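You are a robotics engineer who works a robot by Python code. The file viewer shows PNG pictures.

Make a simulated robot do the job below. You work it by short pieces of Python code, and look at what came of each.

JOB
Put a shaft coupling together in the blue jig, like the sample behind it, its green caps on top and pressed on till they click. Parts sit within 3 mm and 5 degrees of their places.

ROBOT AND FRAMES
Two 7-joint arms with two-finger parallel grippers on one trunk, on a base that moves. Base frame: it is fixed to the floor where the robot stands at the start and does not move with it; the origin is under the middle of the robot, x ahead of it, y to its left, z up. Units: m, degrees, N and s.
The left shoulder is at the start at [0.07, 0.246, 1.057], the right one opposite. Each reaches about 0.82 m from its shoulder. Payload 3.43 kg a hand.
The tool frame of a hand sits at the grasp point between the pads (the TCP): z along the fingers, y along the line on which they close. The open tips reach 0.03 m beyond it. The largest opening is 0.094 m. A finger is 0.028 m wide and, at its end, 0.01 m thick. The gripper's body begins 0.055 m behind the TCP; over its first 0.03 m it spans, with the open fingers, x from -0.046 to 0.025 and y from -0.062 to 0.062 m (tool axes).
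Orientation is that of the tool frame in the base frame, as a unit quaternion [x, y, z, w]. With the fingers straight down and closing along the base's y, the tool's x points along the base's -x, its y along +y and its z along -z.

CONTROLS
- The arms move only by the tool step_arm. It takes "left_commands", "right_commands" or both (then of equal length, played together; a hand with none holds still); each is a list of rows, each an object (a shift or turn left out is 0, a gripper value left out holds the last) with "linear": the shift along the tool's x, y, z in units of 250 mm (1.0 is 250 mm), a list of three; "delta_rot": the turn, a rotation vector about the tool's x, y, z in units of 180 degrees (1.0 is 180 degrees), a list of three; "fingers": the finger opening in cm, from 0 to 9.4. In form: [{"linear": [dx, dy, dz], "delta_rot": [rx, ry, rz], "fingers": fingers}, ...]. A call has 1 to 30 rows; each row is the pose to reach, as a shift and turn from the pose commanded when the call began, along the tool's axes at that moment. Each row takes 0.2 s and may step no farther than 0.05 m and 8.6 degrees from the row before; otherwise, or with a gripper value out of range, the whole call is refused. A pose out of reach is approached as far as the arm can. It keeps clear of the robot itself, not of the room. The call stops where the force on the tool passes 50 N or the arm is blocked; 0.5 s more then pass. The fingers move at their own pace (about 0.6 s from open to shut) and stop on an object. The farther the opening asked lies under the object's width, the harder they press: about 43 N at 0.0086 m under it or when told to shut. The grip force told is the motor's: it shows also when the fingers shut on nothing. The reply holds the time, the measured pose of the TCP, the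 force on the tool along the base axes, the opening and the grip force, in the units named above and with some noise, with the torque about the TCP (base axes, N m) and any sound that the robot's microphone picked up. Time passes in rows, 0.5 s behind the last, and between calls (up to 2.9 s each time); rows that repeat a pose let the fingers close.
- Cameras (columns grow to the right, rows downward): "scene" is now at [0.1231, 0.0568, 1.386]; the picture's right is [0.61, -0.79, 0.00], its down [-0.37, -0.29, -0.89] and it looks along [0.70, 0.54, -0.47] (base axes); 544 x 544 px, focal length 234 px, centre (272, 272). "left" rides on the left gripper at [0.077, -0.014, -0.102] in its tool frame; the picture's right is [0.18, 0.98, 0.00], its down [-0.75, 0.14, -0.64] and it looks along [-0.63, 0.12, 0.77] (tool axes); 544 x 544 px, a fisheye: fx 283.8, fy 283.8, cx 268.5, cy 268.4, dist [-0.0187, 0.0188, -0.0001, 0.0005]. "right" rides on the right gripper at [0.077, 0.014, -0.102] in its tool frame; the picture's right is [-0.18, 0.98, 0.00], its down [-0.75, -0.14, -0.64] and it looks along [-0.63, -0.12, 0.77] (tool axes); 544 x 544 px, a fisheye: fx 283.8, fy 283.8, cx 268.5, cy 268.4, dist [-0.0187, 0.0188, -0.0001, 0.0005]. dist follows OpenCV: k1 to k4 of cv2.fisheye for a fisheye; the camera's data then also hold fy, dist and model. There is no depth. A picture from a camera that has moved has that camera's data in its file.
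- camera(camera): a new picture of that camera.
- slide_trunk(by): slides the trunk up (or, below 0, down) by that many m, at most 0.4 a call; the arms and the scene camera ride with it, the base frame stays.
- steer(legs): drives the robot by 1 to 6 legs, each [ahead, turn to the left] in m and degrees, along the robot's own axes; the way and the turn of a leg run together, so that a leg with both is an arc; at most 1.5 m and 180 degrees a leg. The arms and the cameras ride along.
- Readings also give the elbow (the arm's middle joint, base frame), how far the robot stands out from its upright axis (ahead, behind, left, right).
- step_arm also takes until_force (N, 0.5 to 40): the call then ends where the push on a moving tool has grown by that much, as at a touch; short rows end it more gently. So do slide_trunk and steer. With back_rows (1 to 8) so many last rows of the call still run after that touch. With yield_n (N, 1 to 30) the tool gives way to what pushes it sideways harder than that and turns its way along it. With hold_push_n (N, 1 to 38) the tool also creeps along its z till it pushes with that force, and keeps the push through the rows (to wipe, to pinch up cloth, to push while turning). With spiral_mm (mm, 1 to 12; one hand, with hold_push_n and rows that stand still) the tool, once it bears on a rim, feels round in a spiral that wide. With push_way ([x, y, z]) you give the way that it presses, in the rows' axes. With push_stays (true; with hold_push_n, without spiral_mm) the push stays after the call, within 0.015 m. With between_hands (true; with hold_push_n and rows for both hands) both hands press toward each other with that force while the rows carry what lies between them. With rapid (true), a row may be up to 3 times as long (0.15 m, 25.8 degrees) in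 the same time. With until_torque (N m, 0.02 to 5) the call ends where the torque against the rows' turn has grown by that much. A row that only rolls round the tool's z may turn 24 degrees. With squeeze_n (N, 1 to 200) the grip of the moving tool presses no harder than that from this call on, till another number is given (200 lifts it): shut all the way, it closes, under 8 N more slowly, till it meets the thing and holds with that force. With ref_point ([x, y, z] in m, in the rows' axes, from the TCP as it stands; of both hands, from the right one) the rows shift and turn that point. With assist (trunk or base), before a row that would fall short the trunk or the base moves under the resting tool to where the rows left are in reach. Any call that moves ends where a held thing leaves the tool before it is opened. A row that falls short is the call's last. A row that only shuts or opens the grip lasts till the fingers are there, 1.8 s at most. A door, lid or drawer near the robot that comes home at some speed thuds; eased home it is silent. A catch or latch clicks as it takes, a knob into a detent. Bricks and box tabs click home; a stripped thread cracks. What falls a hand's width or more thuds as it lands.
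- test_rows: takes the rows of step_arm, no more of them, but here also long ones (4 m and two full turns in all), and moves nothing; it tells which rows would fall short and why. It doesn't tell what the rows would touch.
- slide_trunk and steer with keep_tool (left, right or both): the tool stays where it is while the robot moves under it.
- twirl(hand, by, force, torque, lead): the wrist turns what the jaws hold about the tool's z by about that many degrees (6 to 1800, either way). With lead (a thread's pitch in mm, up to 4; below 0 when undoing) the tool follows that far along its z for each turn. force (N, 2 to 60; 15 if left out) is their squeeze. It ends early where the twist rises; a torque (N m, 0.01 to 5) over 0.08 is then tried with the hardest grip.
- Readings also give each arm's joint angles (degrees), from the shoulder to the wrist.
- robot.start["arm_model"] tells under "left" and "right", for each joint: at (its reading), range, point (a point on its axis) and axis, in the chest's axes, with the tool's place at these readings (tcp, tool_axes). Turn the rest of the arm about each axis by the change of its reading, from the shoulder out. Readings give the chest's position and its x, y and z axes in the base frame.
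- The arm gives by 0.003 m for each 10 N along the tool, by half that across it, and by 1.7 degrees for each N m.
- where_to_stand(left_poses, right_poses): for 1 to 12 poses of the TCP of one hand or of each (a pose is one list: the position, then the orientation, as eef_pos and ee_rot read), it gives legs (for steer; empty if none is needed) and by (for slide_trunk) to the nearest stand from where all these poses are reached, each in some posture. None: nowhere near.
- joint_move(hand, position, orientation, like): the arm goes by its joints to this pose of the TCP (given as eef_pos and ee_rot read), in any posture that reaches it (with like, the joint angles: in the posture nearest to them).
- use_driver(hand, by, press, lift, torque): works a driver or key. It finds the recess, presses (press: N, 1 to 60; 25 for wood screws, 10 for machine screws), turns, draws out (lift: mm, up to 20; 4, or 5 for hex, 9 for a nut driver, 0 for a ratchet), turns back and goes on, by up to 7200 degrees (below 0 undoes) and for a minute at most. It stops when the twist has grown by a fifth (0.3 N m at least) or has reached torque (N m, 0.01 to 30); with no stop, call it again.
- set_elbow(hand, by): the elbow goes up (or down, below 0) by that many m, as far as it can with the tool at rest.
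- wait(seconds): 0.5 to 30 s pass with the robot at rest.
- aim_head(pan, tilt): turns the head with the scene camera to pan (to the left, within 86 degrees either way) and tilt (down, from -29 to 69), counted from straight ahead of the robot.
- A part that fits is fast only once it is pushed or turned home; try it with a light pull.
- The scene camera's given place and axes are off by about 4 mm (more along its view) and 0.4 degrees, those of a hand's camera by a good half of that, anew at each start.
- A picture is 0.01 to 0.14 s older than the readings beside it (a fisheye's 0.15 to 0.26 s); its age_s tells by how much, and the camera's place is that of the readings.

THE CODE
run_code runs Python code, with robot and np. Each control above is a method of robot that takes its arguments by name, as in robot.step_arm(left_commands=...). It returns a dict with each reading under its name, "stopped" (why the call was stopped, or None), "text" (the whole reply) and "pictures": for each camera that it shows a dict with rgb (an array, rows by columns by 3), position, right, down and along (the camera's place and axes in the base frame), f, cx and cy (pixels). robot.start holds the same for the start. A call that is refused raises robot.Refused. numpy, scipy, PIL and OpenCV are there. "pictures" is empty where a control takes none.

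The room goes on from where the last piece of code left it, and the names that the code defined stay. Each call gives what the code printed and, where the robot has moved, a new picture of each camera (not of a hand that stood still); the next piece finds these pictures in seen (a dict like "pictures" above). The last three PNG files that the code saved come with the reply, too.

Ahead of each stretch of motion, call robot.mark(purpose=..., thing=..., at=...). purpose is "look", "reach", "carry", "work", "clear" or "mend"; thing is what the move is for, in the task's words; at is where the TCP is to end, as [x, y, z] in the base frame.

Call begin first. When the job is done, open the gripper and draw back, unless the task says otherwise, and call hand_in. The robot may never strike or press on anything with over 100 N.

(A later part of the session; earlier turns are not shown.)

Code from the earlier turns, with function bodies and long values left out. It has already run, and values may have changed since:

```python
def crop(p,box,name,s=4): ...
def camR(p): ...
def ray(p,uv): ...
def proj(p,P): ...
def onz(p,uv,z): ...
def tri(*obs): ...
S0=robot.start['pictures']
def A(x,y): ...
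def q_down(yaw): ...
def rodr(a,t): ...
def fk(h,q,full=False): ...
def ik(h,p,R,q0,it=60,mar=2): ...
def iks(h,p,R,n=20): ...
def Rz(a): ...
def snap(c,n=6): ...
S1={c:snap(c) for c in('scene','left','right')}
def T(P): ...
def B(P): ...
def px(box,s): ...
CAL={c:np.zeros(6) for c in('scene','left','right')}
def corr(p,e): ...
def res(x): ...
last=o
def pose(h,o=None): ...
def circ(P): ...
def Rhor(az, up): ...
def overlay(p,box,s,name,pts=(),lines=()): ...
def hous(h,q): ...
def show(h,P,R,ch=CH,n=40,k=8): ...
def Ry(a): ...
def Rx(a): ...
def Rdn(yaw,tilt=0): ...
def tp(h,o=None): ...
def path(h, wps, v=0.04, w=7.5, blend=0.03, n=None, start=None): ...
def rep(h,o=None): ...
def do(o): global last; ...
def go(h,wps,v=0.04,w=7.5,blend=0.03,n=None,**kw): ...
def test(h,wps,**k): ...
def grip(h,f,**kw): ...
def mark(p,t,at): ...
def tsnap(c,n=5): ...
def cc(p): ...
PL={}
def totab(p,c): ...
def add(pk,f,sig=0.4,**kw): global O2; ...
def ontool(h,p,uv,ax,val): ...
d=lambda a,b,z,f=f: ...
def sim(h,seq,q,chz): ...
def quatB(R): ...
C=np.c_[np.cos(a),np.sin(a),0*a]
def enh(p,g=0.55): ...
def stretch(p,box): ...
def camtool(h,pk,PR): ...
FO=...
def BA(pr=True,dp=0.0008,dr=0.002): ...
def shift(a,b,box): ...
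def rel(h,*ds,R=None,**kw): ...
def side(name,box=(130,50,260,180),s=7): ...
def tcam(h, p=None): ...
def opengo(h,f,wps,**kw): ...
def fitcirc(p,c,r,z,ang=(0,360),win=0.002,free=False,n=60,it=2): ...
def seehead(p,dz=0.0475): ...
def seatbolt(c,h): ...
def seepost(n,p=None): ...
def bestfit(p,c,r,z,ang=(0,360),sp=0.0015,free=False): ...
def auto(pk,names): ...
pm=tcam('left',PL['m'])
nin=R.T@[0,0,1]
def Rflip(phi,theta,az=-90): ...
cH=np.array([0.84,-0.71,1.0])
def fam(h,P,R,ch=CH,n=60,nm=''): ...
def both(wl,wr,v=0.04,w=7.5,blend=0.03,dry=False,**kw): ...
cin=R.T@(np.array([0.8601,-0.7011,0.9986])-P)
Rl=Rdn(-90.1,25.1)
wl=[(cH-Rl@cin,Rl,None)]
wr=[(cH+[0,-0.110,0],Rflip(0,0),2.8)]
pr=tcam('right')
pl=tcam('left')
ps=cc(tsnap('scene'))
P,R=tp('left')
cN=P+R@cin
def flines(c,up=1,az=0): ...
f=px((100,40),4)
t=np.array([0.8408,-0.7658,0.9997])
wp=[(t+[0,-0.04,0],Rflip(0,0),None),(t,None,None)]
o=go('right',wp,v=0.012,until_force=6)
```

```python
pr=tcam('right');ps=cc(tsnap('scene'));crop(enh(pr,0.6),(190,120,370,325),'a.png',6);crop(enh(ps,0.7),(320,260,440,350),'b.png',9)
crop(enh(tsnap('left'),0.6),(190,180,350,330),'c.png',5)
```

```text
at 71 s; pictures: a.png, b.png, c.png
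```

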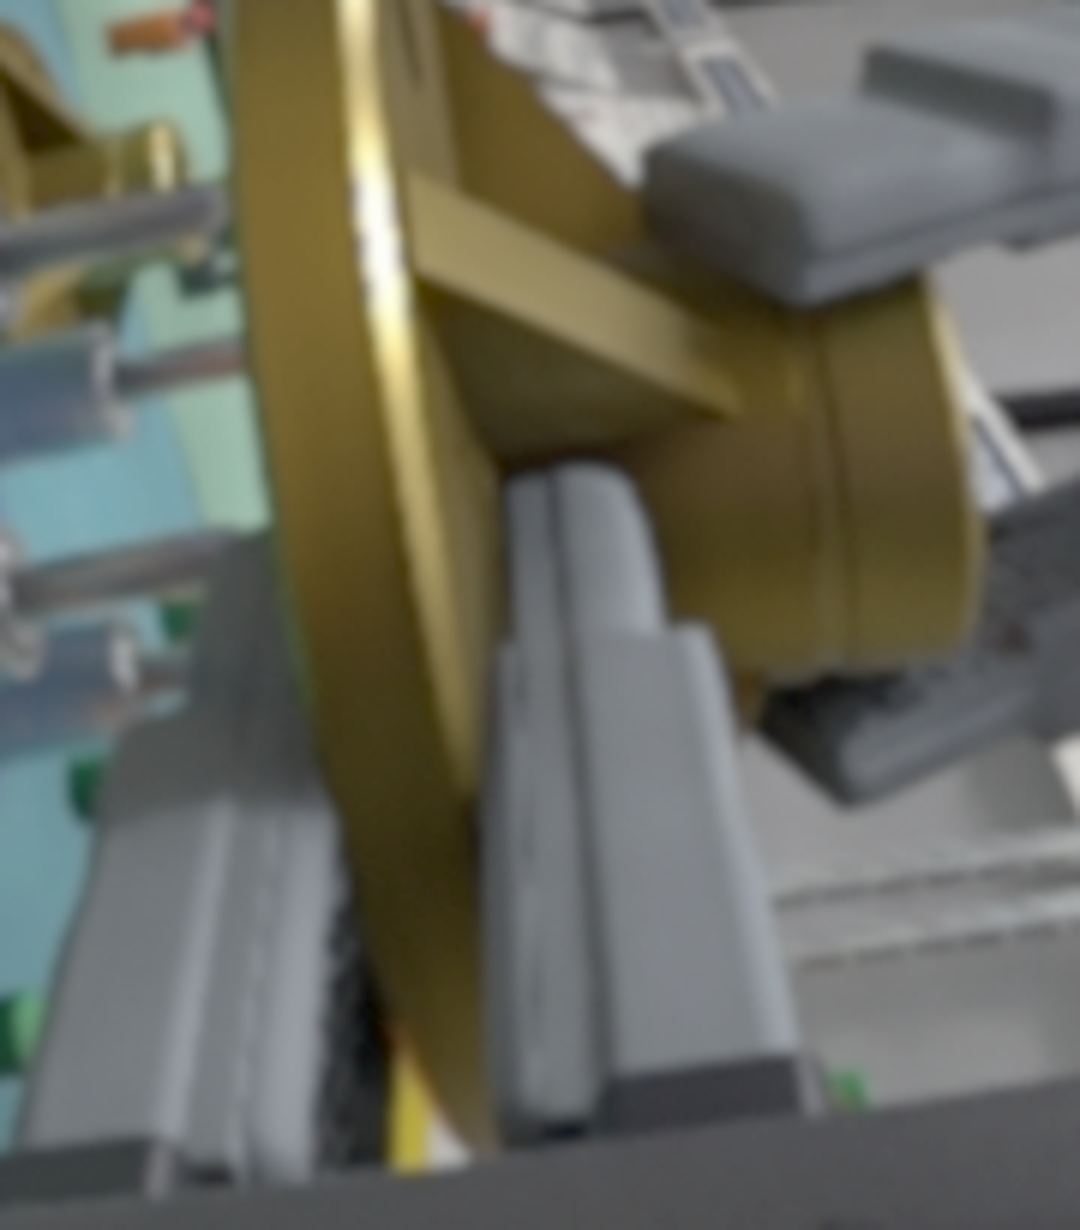

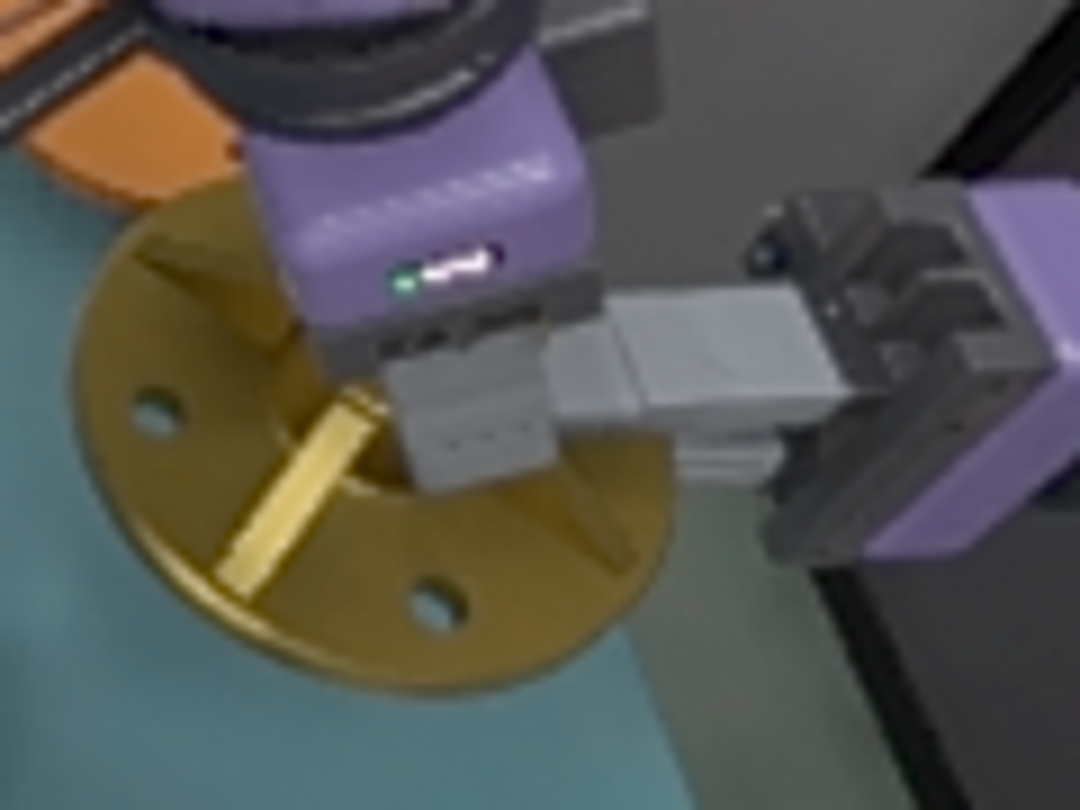

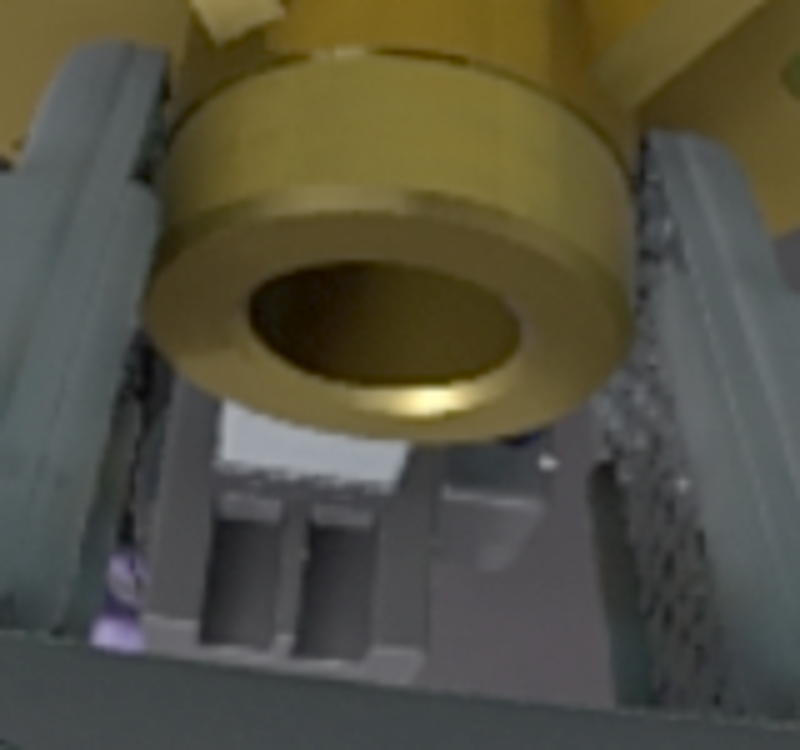

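```python
f=px((190,120),6)
print('tip',ontool('right',pr,f(508,480),2,0.03),ontool('right',pr,f(508,480),0,0.012))
for n,x in[('up lip',(498,650)),('up lip',(483,800)),('up lip',(488,1000)),('low lip',(333,810)),('low lip',(318,1000)),('rim top',(470,795)),('rim bot',(325,790)),('up pad',(513,630))]: print(n,ontool('right',pr,f(*x),0,0.014))
o=do(robot.wait(seconds=0.5));rep('right');rep('left')
crop(enh(S1['left'],0.6),(330,200,450,340),'a.png',7);crop(enh(PL['r2'],0.7),(95,210,205,335),'b.png',8)
```

```text
tip [0.0128 0.0055 0.03  ] [0.012  0.0054 0.0317]
up lip [ 0.014   0.0043 -0.0004]
up lip [ 0.014   0.003  -0.0185]
up lip [ 0.014   0.0032 -0.0373]
low lip [ 0.014  -0.007  -0.0171]
low lip [ 0.014  -0.0068 -0.0354]
rim top [ 0.014   0.0022 -0.0177]
rim bot [ 0.014  -0.0077 -0.0147]
up pad [0.014  0.0055 0.0021]
right p [ 0.8402 -0.7641  0.9989] z [-0.003  1.     0.005] y [ 0.002 -0.005  1.   ] F [-0.6  0.9  3.1] M [ 0.16 -0.08  0.03] w 0.0154 43.2 q [73.9, 96.5, 81.4, 116.0, 23.1, -83.6, -0.4] chz 1.1364 None []
left p [ 0.8408 -0.7054  1.0563] z [ 0.001 -0.426 -0.905] y [1.    0.002 0.001] F [  1.9   0.2 -19.5] M [0.1  0.03 0.05] w 0.0467 42.7 q [115.4, -1.2, 83.5, 91.8, -46.3, -67.6, 18.5] chz 1.1364 None []
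at 72 s; pictures: scene, a.png, b.png
```

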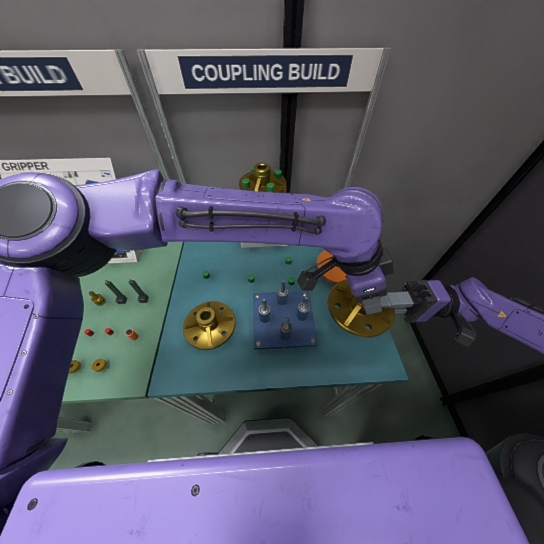

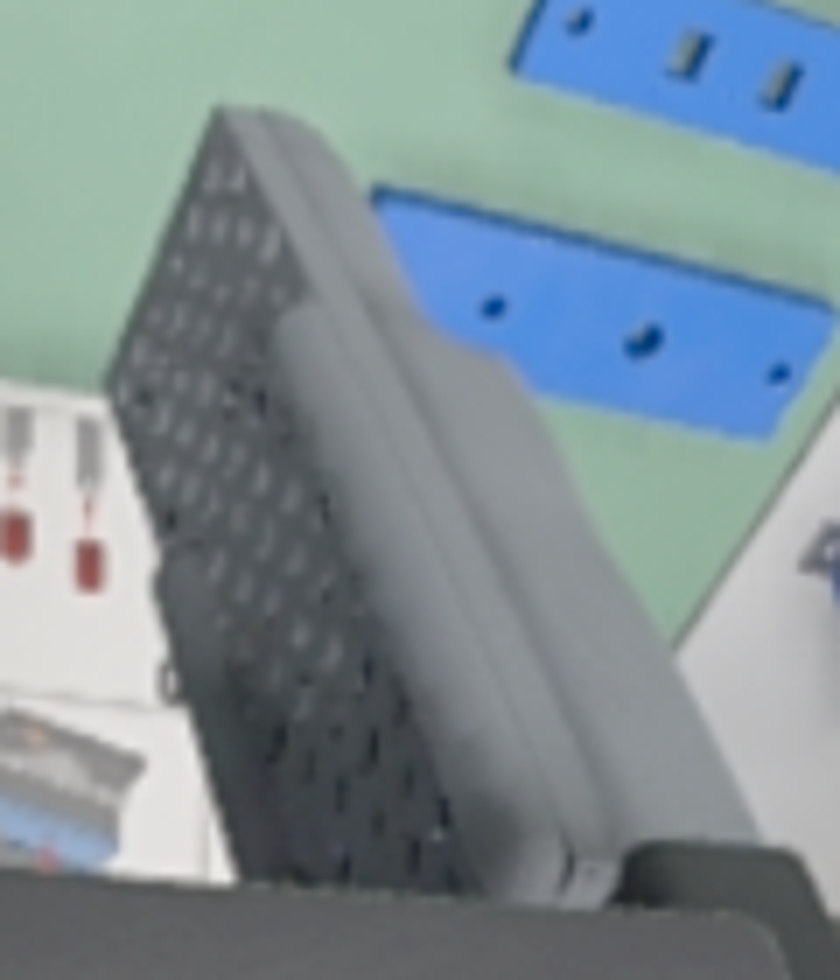

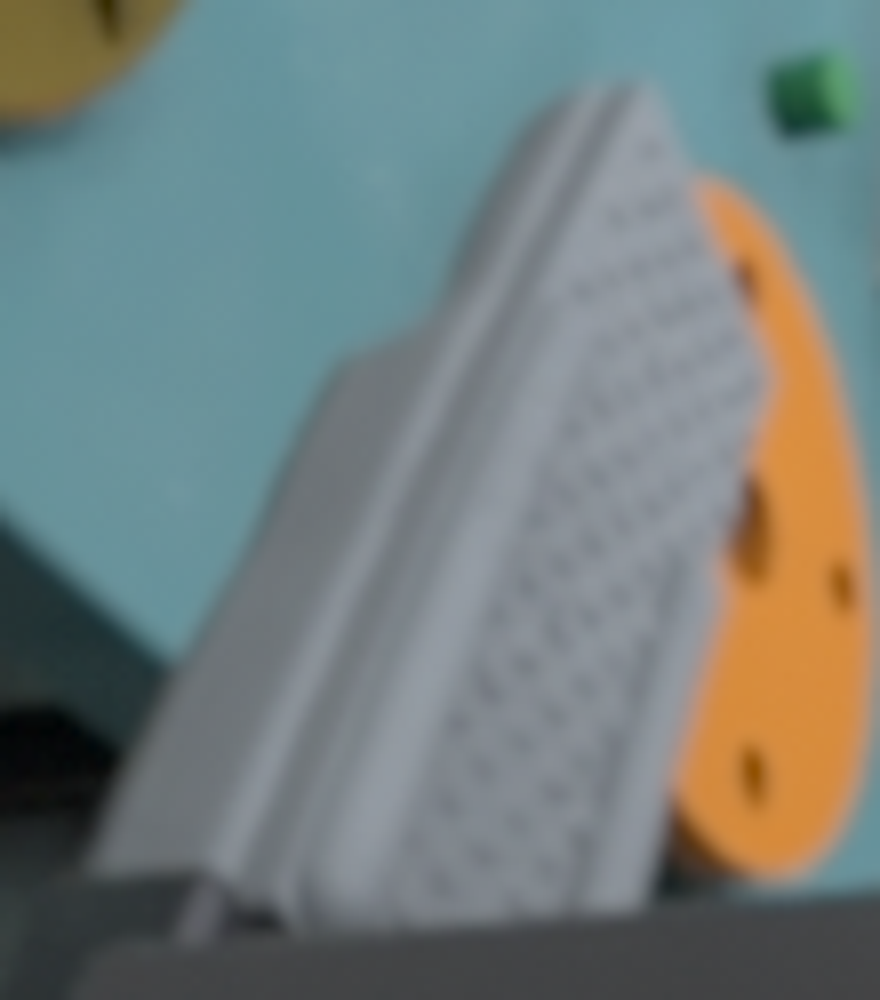

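```python
P,R=tp('left');mark('clear','flange',(0.79,-0.50,1.05))
o=do(robot.step_arm(left_commands=[{'fingers':x} for x in(3.9,3.9,4.2,4.5,4.5,4.8,6.0)]));rep('left');rep('right')
```

```text
left p [ 0.8392 -0.7051  1.0581] z [ 0.003 -0.429 -0.903] y [1.    0.004 0.001] F [-0.8 -0.2 -0.6] M [0.02 0.04 0.01] w 0.0598 0.1 q [115.7, -1.0, 83.5, 92.1, -46.0, -67.4, 18.3] chz 1.1364 None ["left joints allow a turn about the tool's z of: [210.0, -190.0]"]
right p [ 0.8415 -0.7648  0.9968] z [ 0.     1.    -0.031] y [-0.     0.031  1.   ] F [  0.    0.4 -10.6] M [-0.96 -0.02  0.03] w 0.0165 42.5 q [74.0, 96.7, 81.8, 116.3, 20.9, -82.6, 0.5] chz 1.1364 None ["left joints allow a turn about the tool's z of: [210.0, -190.0]"]
at 75 s; pictures: scene, right, left
```

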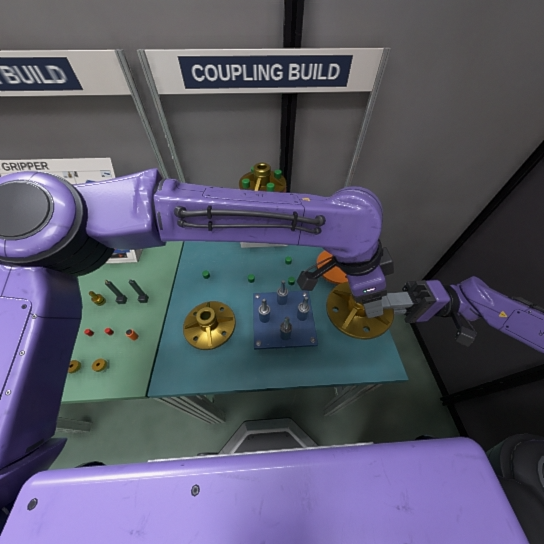

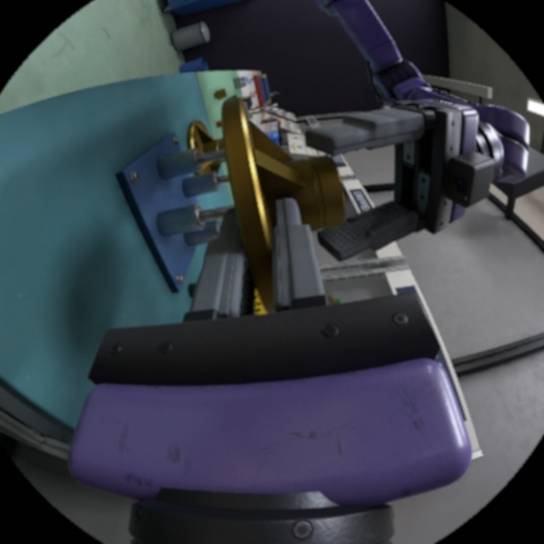

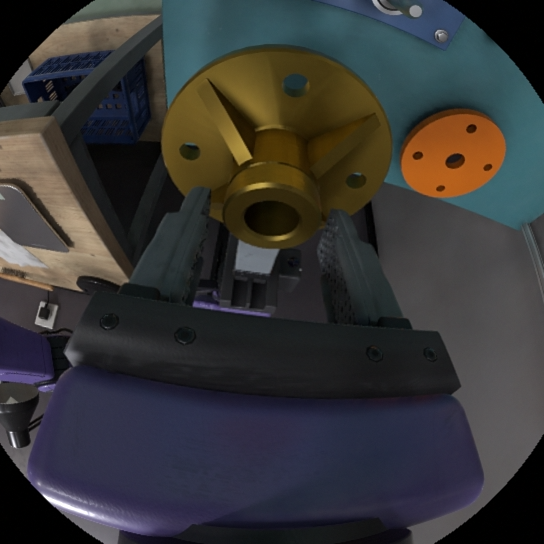

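```python
P,R=tp('left');RcL=Rdn(-90,35);RcR=Rdn(90,35)@Rz(180)
wp=[(P+[0,0.012,0.035],None,6.0),((0.80,-0.51,1.07),RcL,5.0)]
r_=robot.test_rows(left_commands=path('left',wp))['text'];print(r_)
if 'every row' in r_: go('left',wp)
def fw(ph,t_,c,az=-90):
    R_=Rflip(ph,t_,az);return (np.array(c)-0.054*R_[:,2],R_,None)
w1=[fw(0,22,(0.842,-0.72,0.985)),fw(0,45,(0.846,-0.73,0.975)),fw(15,72,(0.85,-0.745,0.96)),fw(50,84,(0.85,-0.755,0.955)),fw(90,85,(0.85,-0.76,0.955))]
w2=[fw(130,84,(0.845,-0.765,0.955)),fw(165,72,(0.83,-0.77,0.955)),fw(180,45,(0.805,-0.775,0.945)),fw(180,20,(0.785,-0.775,0.935)),fw(180,-6,(0.775,-0.775,0.92))]
print(len(path('right',w1,w=8)));test('right',w1,w=8,blend=0.01);test('right',w1+w2,n=30,blend=0.01)
sim('right',[('now',)+tp('right')]+[(str(i),x[0],x[1]) for i,x in enumerate(w1+w2)],last['right_joint angles'],1.137)
```

```text
every row is in reach
left p [ 0.8006 -0.5109  1.0705] z [ 0.    -0.571 -0.821] y [ 1.    -0.002  0.002] F [0.2 0.2 0.1] M [-0.02  0.03 -0.01] w 0.0512 0.1 q [114.9, 45.9, 85.5, 133.6, -48.9, -62.3, 12.3] chz 1.1351 None ["left joints allow a turn about the tool's z of: [230.0, -230.0]"]
21
every row is in reach
right hand would fall short: row 16, 17, 18, 19, 20, 21, 22, 23, 24, 25, 26, 27, 28, 29, 30 (row 16: joint 1, 7 at its end (1 is at the shoulder); short by 0.003 m and 3.0 degrees; another posture of the arm reaches the last pose; with assist the robot looks for a place from which the rows are in reach)
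   now True [ 74.  97.  82. 116.  21. -83.   1.] [ 0.54 -1.04  1.13] [-0.01 -0.47  0.88]
   0 True [ 77. 101.  91. 121.  -1. -78.  19.] [ 0.53 -1.04  1.14] [-0.29 -0.16  0.95]
   1 True [ 79.  98. 102. 127. -23. -83.  45.] [ 0.54 -1.04  1.15] [-0.62  0.08  0.78]
   2 True [  81.   86.  109.  131.  -38. -103.   93.] [ 0.6  -1.03  1.14] [-0.85  0.02  0.53]
   3 True [  85.   80.  107.  132.  -40. -116.  142.] [ 0.63 -1.03  1.14] [-0.87 -0.09  0.49]
   4 True [154.  74.  35. 132. -41. -99. 170.] [ 0.61 -1.02  1.21] [-0.85  0.11  0.51]
   5 False [168.  32.   6. 126. -17. -64. 170.] [ 0.63 -0.9   1.37] [-0.52  0.6   0.61]
   6 False [166. -17. -26. 134.  64. -70. 130.] [ 0.64 -0.67  1.4 ] [0.5  0.52 0.69]
   7 True [158.   7. -38. 129.  68. -84. 134.] [ 0.68 -0.8   1.39] [0.63 0.07 0.78]
   8 True [149.  32. -38. 119.  69. -99. 134.] [ 0.69 -0.91  1.33] [ 0.63 -0.27  0.73]
   9 True [ 132.   58.  -23.  105.   70. -116.  144.] [ 0.67 -1.    1.21] [ 0.51 -0.57  0.65]
at 77 s; pictures: scene, left
```

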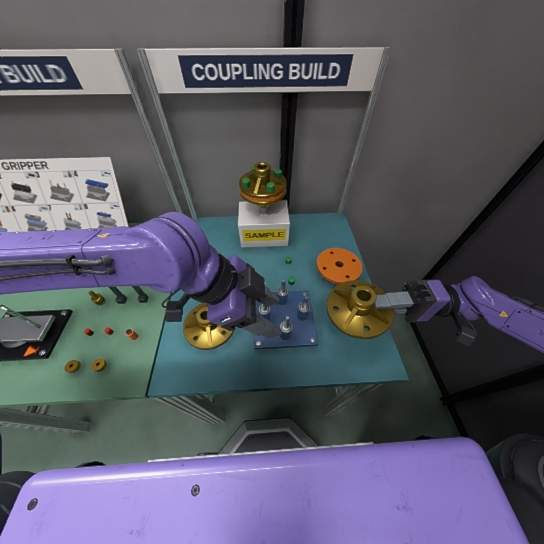

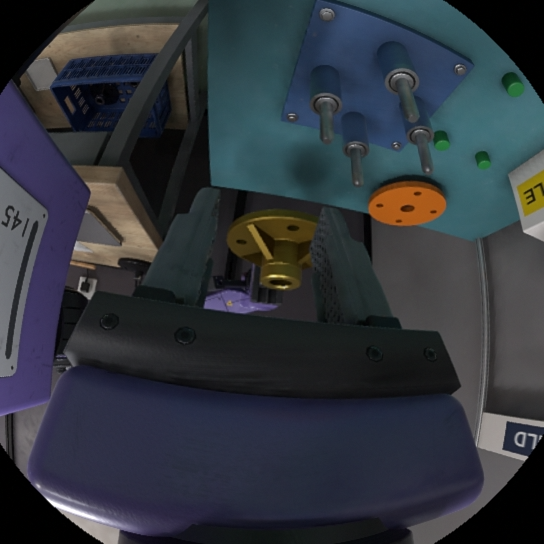

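```python
def flipw(az):
    w1=[fw(0,22,(0.842,-0.72,0.985)),fw(0,45,(0.846,-0.73,0.975)),fw(-15,72,(0.85,-0.745,0.96)),fw(-50,84,(0.85,-0.755,0.955)),fw(-90,85,(0.85,-0.76,0.955))]
    w2=[fw(-130,84,(0.845,-0.765,0.955),az),fw(-165,72,(0.83,-0.77,0.955),az),fw(-180,45,(0.805,-0.775,0.945),az),fw(-180,20,(0.785,-0.775,0.935),az),fw(-180,-6,(0.778,-0.772,0.92),az)]
    return w1,w2
for az in(-90,-82,-75):
    w1,w2=flipw(az);print(az);w3=[fw(-180,-6,(0.778,-0.772,0.9),az)]
    test('right',w1+w2+w3,n=30,blend=0.01)
    sim('right',[('now',)+tp('right')]+[(str(i),x[0],x[1]) for i,x in enumerate(w1+w2+w3)],last['right_joint angles'],1.137)
```

```text
-90
every row is in reach
   now True [ 74.  97.  82. 116.  21. -83.   1.] [ 0.54 -1.04  1.13] [-0.01 -0.47  0.88]
   0 True [ 77. 101.  91. 121.  -1. -78.  19.] [ 0.53 -1.04  1.14] [-0.29 -0.16  0.95]
   1 True [ 79.  98. 102. 127. -23. -83.  45.] [ 0.54 -1.04  1.15] [-0.62  0.08  0.78]
   2 True [  82.   86.  108.  131.  -38. -103.   63.] [ 0.6  -1.03  1.14] [-0.85  0.02  0.53]
   3 True [  83.   80.  109.  132.  -40. -117.   43.] [ 0.63 -1.03  1.14] [-0.86 -0.09  0.49]
   4 True [  80.   79.  112.  132.  -40. -119.    4.] [ 0.63 -1.03  1.13] [-0.86 -0.1   0.49]
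   5 True [  77.   82.  116.  133.  -39. -118.  -38.] [ 0.62 -1.03  1.13] [-0.87 -0.08  0.49]
   6 True [  74.   94.  116.  134.  -37. -102.  -93.] [ 0.56 -1.04  1.15] [-0.82  0.1   0.56]
   7 True [  75.  110.   99.  129.  -20.  -85. -147.] [ 0.48 -1.03  1.16] [-0.47  0.16  0.87]
   8 True [  84.  111.   74.  119.    1.  -89. -170.] [ 0.47 -1.03  1.14] [-0.15 -0.18  0.97]
   9 True [ 130.  116.   22.  105.   16. -107. -170.] [ 0.48 -1.01  1.04] [-0.15 -0.59  0.8 ]
   10 True [ 135.  118.   17.  102.   14. -109. -170.] [ 0.48 -1.01  1.03] [-0.15 -0.59  0.8 ]
-82
right hand would fall short: row 24, 29 (row 24: joint 3, 7 at its end (1 is at the shoulder); short by 0.001 m and 5.0 degrees; another posture of the arm reaches the last pose; with assist the robot looks for a place from which the rows are in reach)
   now True [ 74.  97.  82. 116.  21. -83.   1.] [ 0.54 -1.04  1.13] [-0.01 -0.47  0.88]
   0 True [ 77. 101.  91. 121.  -1. -78.  19.] [ 0.53 -1.04  1.14] [-0.29 -0.16  0.95]
   1 True [ 79.  98. 102. 127. -23. -83.  45.] [ 0.54 -1.04  1.15] [-0.62  0.08  0.78]
   2 True [  82.   86.  108.  131.  -38. -103.   63.] [ 0.6  -1.03  1.14] [-0.85  0.02  0.53]
   3 True [  83.   80.  109.  132.  -40. -117.   43.] [ 0.63 -1.03  1.14] [-0.86 -0.09  0.49]
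   4 True [  80.   79.  112.  132.  -40. -119.    4.] [ 0.63 -1.03  1.13] [-0.86 -0.1   0.49]
   5 True [  76.   81.  116.  132.  -38. -119.  -46.] [ 0.62 -1.03  1.13] [-0.86 -0.09  0.51]
   6 True [  72.   92.  117.  132.  -35. -105.  -99.] [ 0.57 -1.04  1.14] [-0.81  0.07  0.58]
   7 True [  71.  105.  103.  125.  -17.  -91. -149.] [ 0.51 -1.03  1.16] [-0.46  0.11  0.88]
   8 True [  77.  104.   81.  115.    5.  -96. -170.] [ 0.51 -1.03  1.14] [-0.12 -0.2   0.97]
   9 True [ 139.  107.   11.  101.   22. -114. -170.] [ 0.52 -1.03  1.06] [-0.07 -0.6   0.8 ]
   10 True [ 146.  109.    3.   98.   20. -115. -170.] [ 0.52 -1.02  1.04] [-0.07 -0.6   0.8 ]
-75
every row is in reach
   now True [ 74.  97.  82. 116.  21. -83.   1.] [ 0.54 -1.04  1.13] [-0.01 -0.47  0.88]
   0 True [ 77. 101.  91. 121.  -1. -78.  19.] [ 0.53 -1.04  1.14] [-0.29 -0.16  0.95]
   1 True [ 79.  98. 102. 127. -23. -83.  45.] [ 0.54 -1.04  1.15] [-0.62  0.08  0.78]
   2 True [  82.   86.  108.  131.  -38. -103.   63.] [ 0.6  -1.03  1.14] [-0.85  0.02  0.53]
   3 True [  83.   80.  109.  132.  -40. -117.   43.] [ 0.63 -1.03  1.14] [-0.86 -0.09  0.49]
   4 True [  80.   79.  112.  132.  -40. -119.    4.] [ 0.63 -1.03  1.13] [-0.86 -0.1   0.49]
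   5 True [  76.   80.  117.  132.  -38. -120.  -52.] [ 0.62 -1.03  1.13] [-0.85 -0.1   0.52]
   6 True [  71.   90.  119.  130.  -33. -109. -104.] [ 0.58 -1.04  1.14] [-0.8   0.04  0.6 ]
   7 True [  67.  100.  108.  121.  -14.  -97. -150.] [ 0.53 -1.04  1.15] [-0.46  0.06  0.89]
   8 True [  62.   99.   96.  111.    8. -102. -170.] [ 0.54 -1.04  1.15] [-0.1  -0.21  0.97]
   9 True [ 158.  104.   -8.   97.   26. -121. -166.] [ 0.55 -1.03  1.06] [-0.05 -0.62  0.78]
   10 True [ 163.  108.  -12.   94.   23. -123. -164.] [ 0.55 -1.02  1.04] [-0.07 -0.62  0.78]
at 77 s; pictures: scene
```

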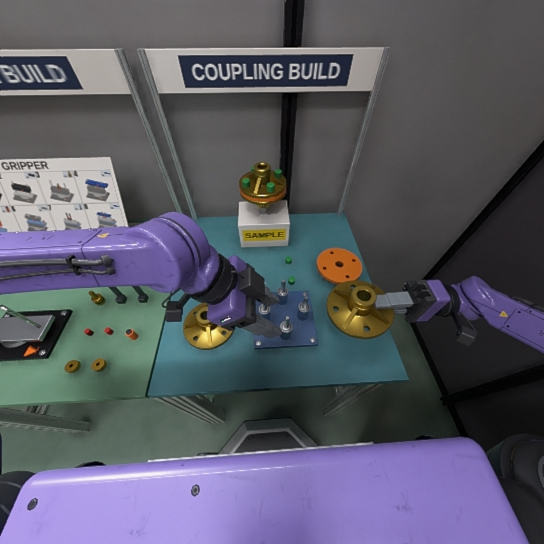

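```python
pl2=tcam('left')
crop(enh(pl,0.8),(0,90,180,320),'a.png',4);crop(enh(pl2,0.8),(50,130,190,300),'b.png',5);crop(enh(pm,0.8),(0,200,100,350),'c.png',5)
print(tri((pl,(52,117)),(pl2,(111,165))),tri((pl,(52,117)),(pl2,(111,165)),(totab(corr(S0['scene'],CAL['scene']),'scene'),(404,302))))
```

```text
(array([ 0.5326, -0.8036,  0.8377]), [0.0052, 0.0052]) (array([ 0.5693, -0.7707,  0.8817]), [0.0118, 0.0199, 0.0205])
at 77 s; pictures: a.png, b.png, c.png
```

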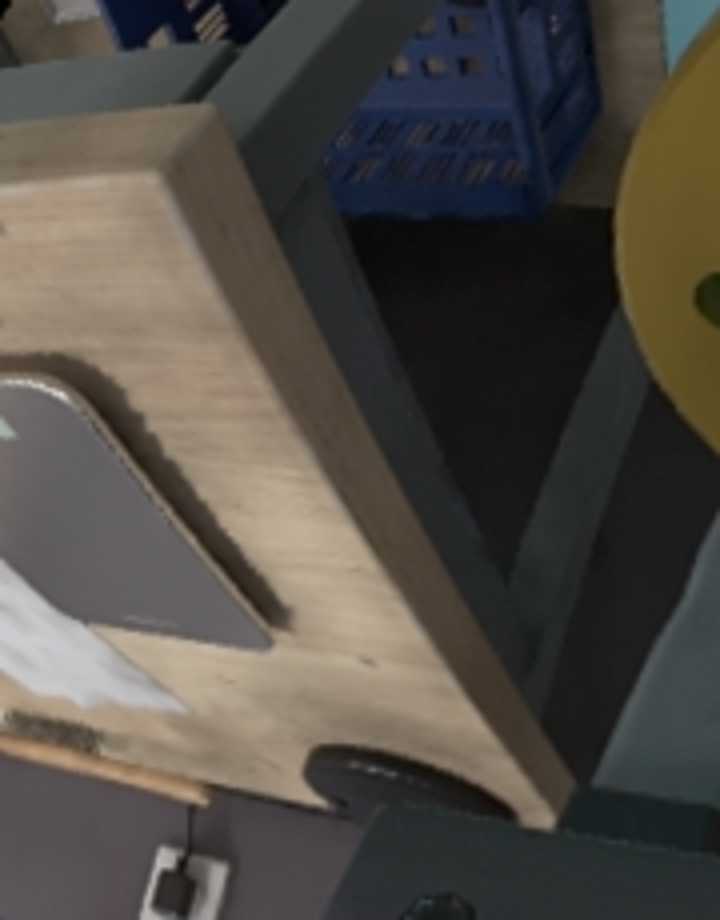

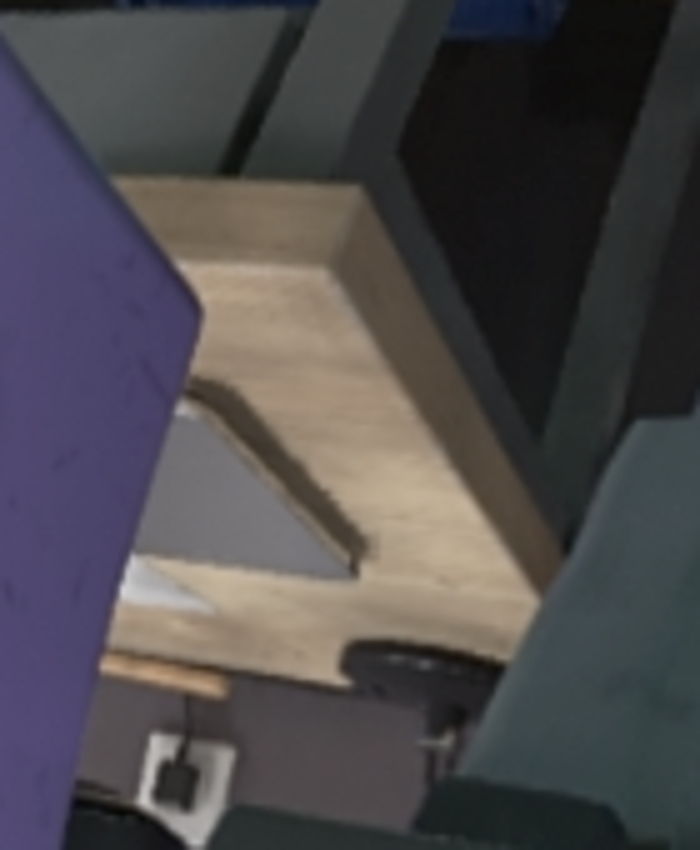

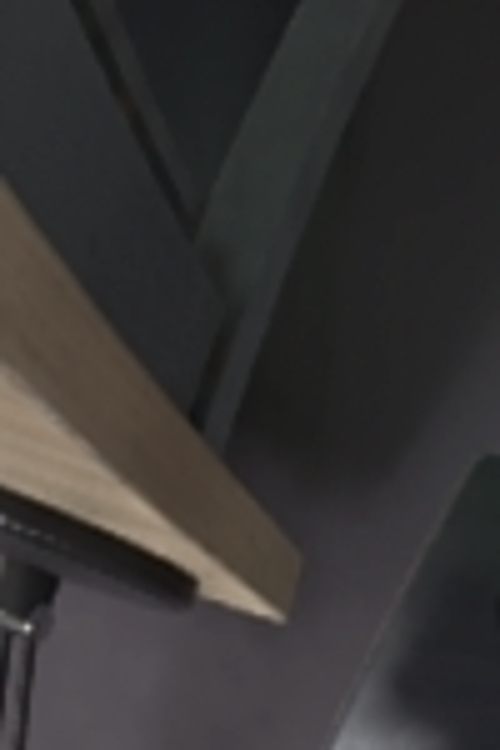

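```python
fa=px((0,90),4);fb=px((50,130),5);fc=px((0,200),5)
print('top corner',tri((pl,fa(160,172)),(pl2,fb(328,263))))
print('scale',tri((pl,fa(272,645)),(pl2,fb(356,575))),tri((pl,fa(45,380)),(pl2,fb(188,405))))
print('lamp base',tri((pm,fc(28,622)),(pl2,fb(440,742))))
crop(enh(pl,0.7),(0,280,120,480),'a.png',4);crop(enh(pm,0.7),(0,290,120,490),'b.png',4);crop(enh(pl2,0.7),(0,260,120,460),'c.png',4)
```

```text
top corner (array([ 0.5625, -0.7849,  0.8887]), [0.0007, 0.0007])
scale (array([ 0.4709, -1.0835,  0.9077]), [0.001, 0.001]) (array([ 0.4812, -0.8544,  0.9171]), [0.0014, 0.0014])
lamp base (array([ 0.4543, -1.3397,  0.9456]), [0.0049, 0.0049])
at 77 s; pictures: a.png, b.png, c.png
```

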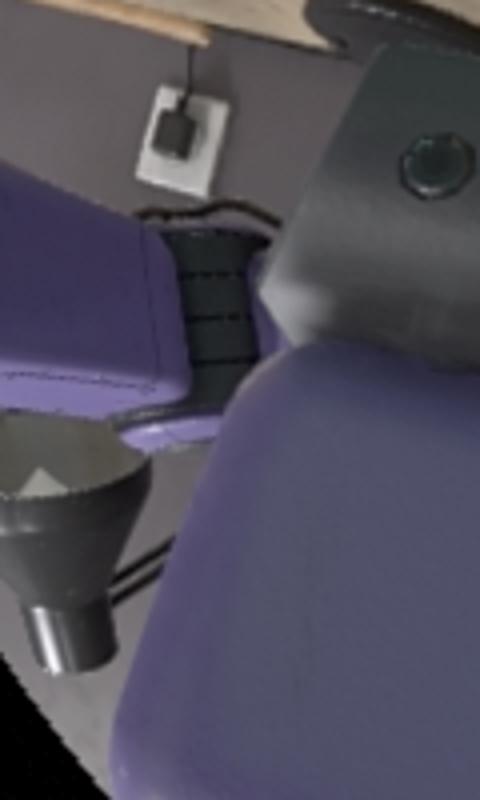

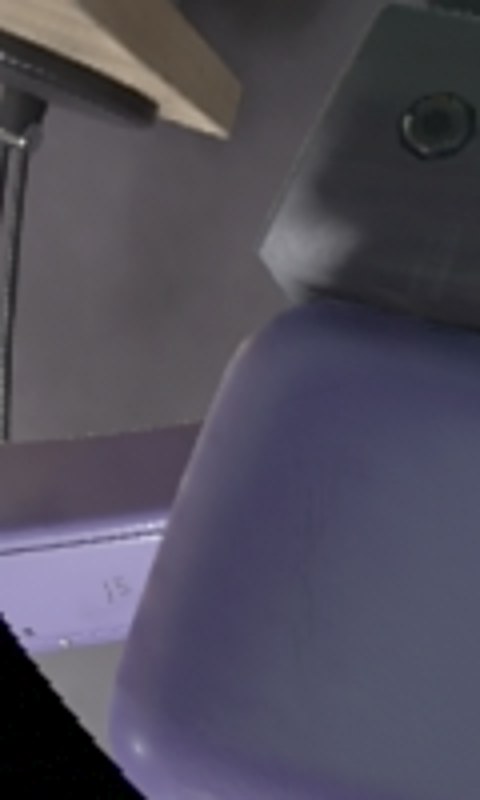

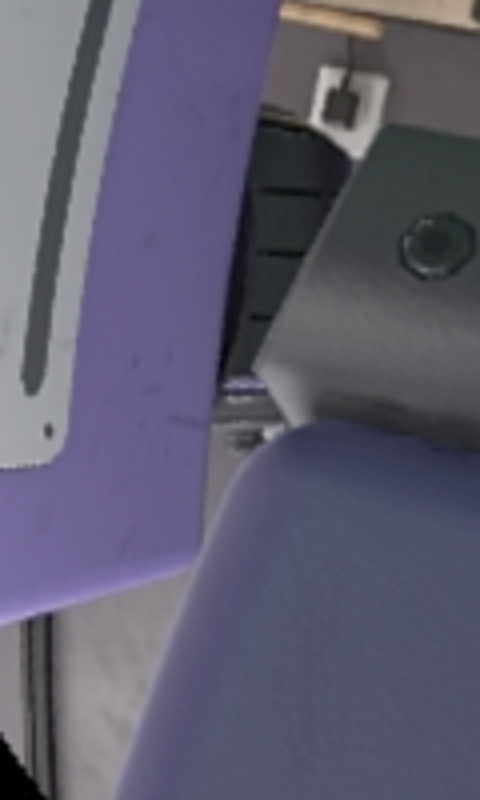

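```python
oo,d_=ray(pl,(12,400));print([oo+k*d_ for k in(0.6,0.8,1.0)])
w1,w2=flipw(-90);w2[-1]=fw(-180,0,(0.778,-0.770,0.925))
mark('carry','flange',w2[-1][0])
o=go('right',w1,w=8,blend=0.01);print(T(last['right_elbow']))
crop(enh(tsnap('right',2),0.7),(140,60,420,330),'a.png',3)
ok=not o['stopped'] and 0.014<last['right_gripper_width']<0.018 and np.linalg.norm(last['right_moment'])<0.5 and last['right_wrist_force'][2]<-8
r_=robot.test_rows(right_commands=path('right',w2,w=8,blend=0.01))['text'];print(r_,ok)
if ok and 'every row' in r_:
    go('right',w2,w=8,blend=0.01);print(T(last['right_elbow']))
```

```text
[array([ 0.4524, -1.0513,  1.2245]), array([ 0.3274, -1.203 ,  1.2612]), array([ 0.2023, -1.3547,  1.298 ])]
right p [ 0.8491 -0.766   1.0118] z [-0.002  0.115 -0.993] y [-1.     0.001  0.002] F [ -1.4  -0.6 -17.2] M [-0.1  -0.15  0.02] w 0.0155 43.0 q [83.5, 80.5, 109.9, 132.3, -38.3, -117.3, 2.4] chz 1.1348 None ["right joints allow a turn about the tool's z of: [170.0, -180.0]"]
[ 0.6238 -1.0267  1.1372]
every row is in reach True
right p [ 0.7782 -0.8234  0.9216] z [-0.005  1.    -0.029] y [-0.    -0.029 -1.   ] F [ -0.1   0.1 -16.8] M [-0.9  -0.    0.01] w 0.0166 42.7 q [117.9, 113.0, 34.4, 110.0, 10.4, -100.4, -172.1] chz 1.1378 None ["right joints allow a turn about the tool's z of: [360.0, -40.0]"]
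[ 0.4746 -1.02    1.0683]
at 86 s; pictures: scene, right, a.png
```

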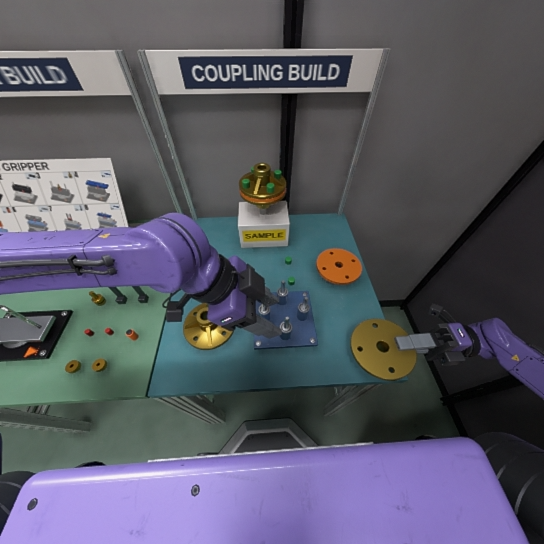

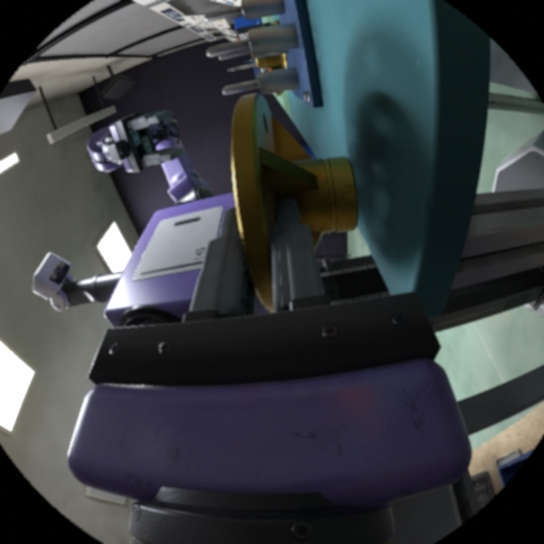

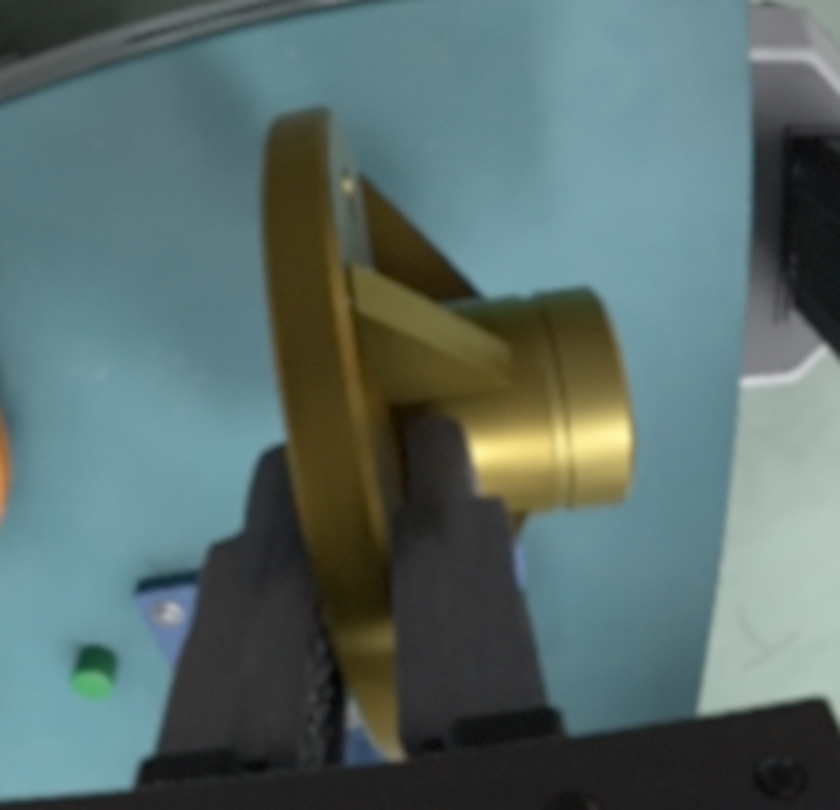

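```python
mark('carry','flange',(0.778,-0.827,0.9))
rel('right',(0,0,-0.012),(0,-0.004,-0.024),v=0.004,blend=0.002);print(T(last['right_elbow']))
```

```text
right p [ 0.7781 -0.8282  0.9014] z [-0.007  1.    -0.006] y [-0.002 -0.006 -1.   ] F [ 0.2 -3.2 -6.2] M [-0.28 -0.01  0.02] w 0.0158 42.8 q [133.4, 121.8, 24.3, 106.1, 5.1, -107.4, -163.5] chz 1.1361 None ["right joints allow a turn about the tool's z of: [360.0, -40.0]"]
[ 0.4602 -1.0002  1.0211]
at 88 s; pictures: scene, right
```

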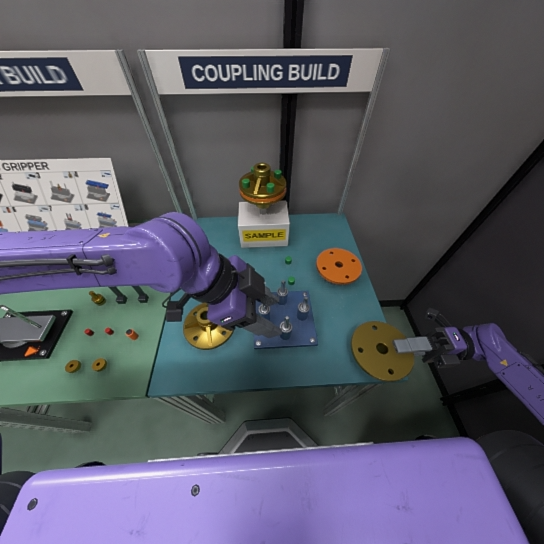

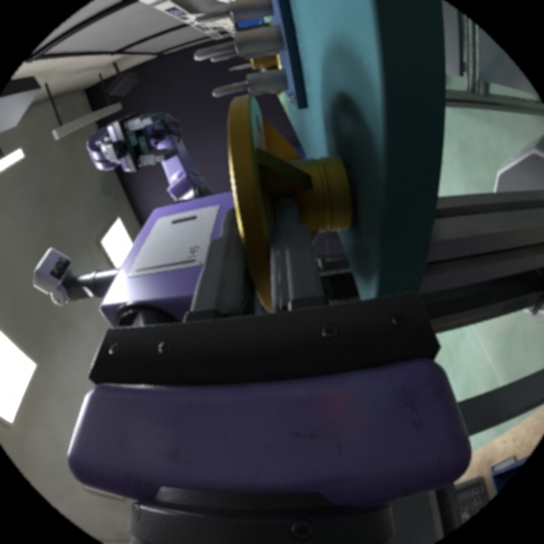

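```python
RcL=Rdn(-90,35);RcR=Rdn(90,35);cS=np.array([0.778,-0.774,0.8996])
mark('clear','flange',(0.778,-0.89,0.9));grip('right',2.6)
P,R=tp('right');Pl,_=tp('left')
mark('reach','flange',cS+[0,-0.0824,0])
go('right',[(P+[0,-0.062,-0.001],None,2.6),(cS+[0,-0.125,0.025],Rflip(-135,30),4.0),(cS+[0,-0.105,0.008],RcR,5.0),(cS+[0,-0.090,0],None,None)],v=0.025,blend=0.008);print(T(last['right_elbow']))
wl=[(cS+[0,0.108,0.07],RcL,5.0),(cS+[0,0.106,0.002],None,None),(cS+[0,0.090,0],None,None)]
r_=robot.test_rows(left_commands=path('left',wl,blend=0.008))['text'];print(r_)
ps=cc(tsnap('scene'));c,r_2,e=bestfit(ps,cS,0.0135,0.905,sp=0.003);print(c,e)
if 'every row' in r_ and np.linalg.norm((c-cS)[:2])<0.004: go('left',wl,blend=0.008)
```

```text
right p [ 0.7794 -0.8265  0.9012] z [0.001 1.    0.003] y [ 0.     0.003 -1.   ] F [-0.1  0.4  0.1] M [-0.03  0.01  0.  ] w 0.0264 0.0 q [133.8, 121.8, 23.8, 105.8, 5.4, -107.2, -163.7] chz 1.1367 None ["right joints allow a turn about the tool's z of: [360.0, -40.0]"]
right p [ 0.7776 -0.865   0.8972] z [ 0.001  0.572 -0.82 ] y [-1.    -0.005 -0.005] F [-0.1 -0.1  0. ] M [-0.01 -0.02 -0.03] w 0.0495 0.1 q [98.2, 116.0, 68.6, 127.6, -39.9, -89.6, -58.2] chz 1.1362 None ["right joints allow a turn about the tool's z of: [300.0, -160.0]"]
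[ 0.4488 -1.0213  1.1131]
every row is in reach
[ 0.7761 -0.7728  0.905 ] 0.18251988462067087
left p [ 0.7787 -0.6839  0.8989] z [-0.005 -0.574 -0.819] y [ 1.    -0.004 -0.004] F [ 0.1 -0.3 -0.2] M [-0.02  0.01  0.  ] w 0.0512 0.1 q [100.6, 2.7, 69.4, 111.2, -92.3, -40.1, 36.4] chz 1.1373 None ["left joints allow a turn about the tool's z of: [210.0, -130.0]"]
at 98 s; pictures: scene, right, left
```

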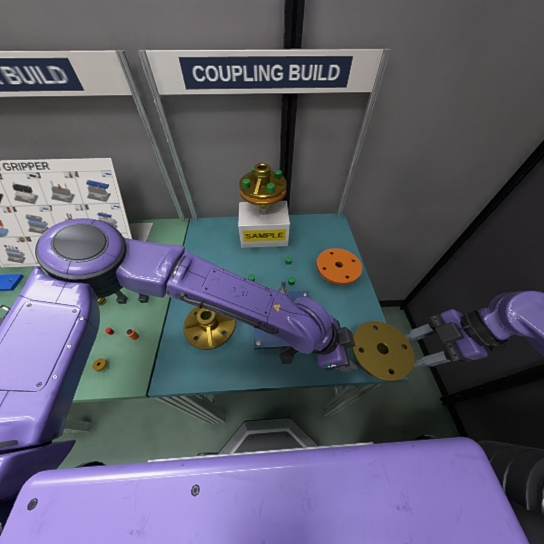

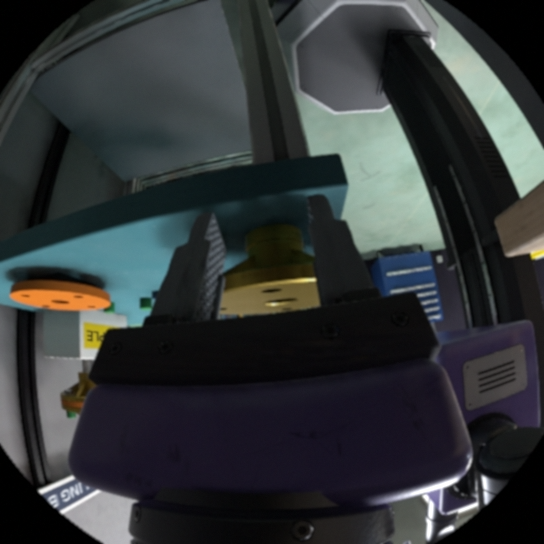

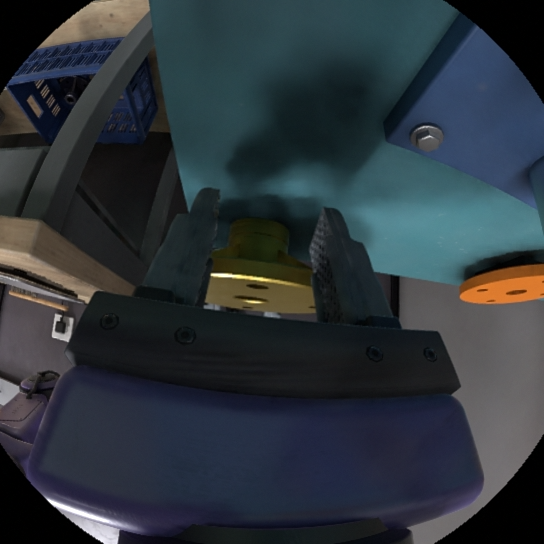

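```python
PL['n']=tsnap('left',10);PL['nr']=tsnap('right',10);PL['ns']=tsnap('scene',10)
pl=tcam('left',PL['n']);pr=tcam('right',PL['nr']);ps=cc(PL['ns'])
def holes(c,az=0): return [np.array(c)+0.05*np.array([np.cos(np.radians(az+90*k)),np.sin(np.radians(az+90*k)),0]) for k in range(4)]
def dlines(c,az=0):  # c: centre of the top face, hub down
    c=np.array(c);return [c+C*0.068+[0,0,z] for z in(0,-0.0092)]+[c+C*0.0235+[0,0,-0.054],c+C*0.0133]+[h+C*0.0063 for h in holes(c,az)]
def fit4(p,c,az=0,sp=0.002):
    H=np.array([bestfit(p,h,0.0063,c[2],sp=sp)[0] for h in holes(c,az)]);m=H.mean(0);d=H-m
    an=np.degrees(np.arctan2(d[:,1],d[:,0]))-np.arange(4)*90;an=(an+180)%360-180
    print('centre',m,'az',an.round(2),an.mean().round(2),'r',np.linalg.norm(d,axis=1));return m,an.mean()
c0=np.array([0.777,-0.773,0.905]);fit4(ps,c0)
b=(180,180,360,330)
overlay(enh(pl,0.6),b,6,'a.png',lines=dlines(c0));overlay(enh(pr,0.6),b,6,'b.png',lines=dlines(c0));overlay(enh(ps,0.8),(320,300,470,400),8,'c.png',lines=dlines(c0))
```

```text
centre [ 0.7774 -0.7739  0.905 ] az [ 0.04 -0.69  1.48  1.12] 0.49 r [0.0494 0.0509 0.051  0.0496]
at 98 s; pictures: a.png, b.png, c.png
```

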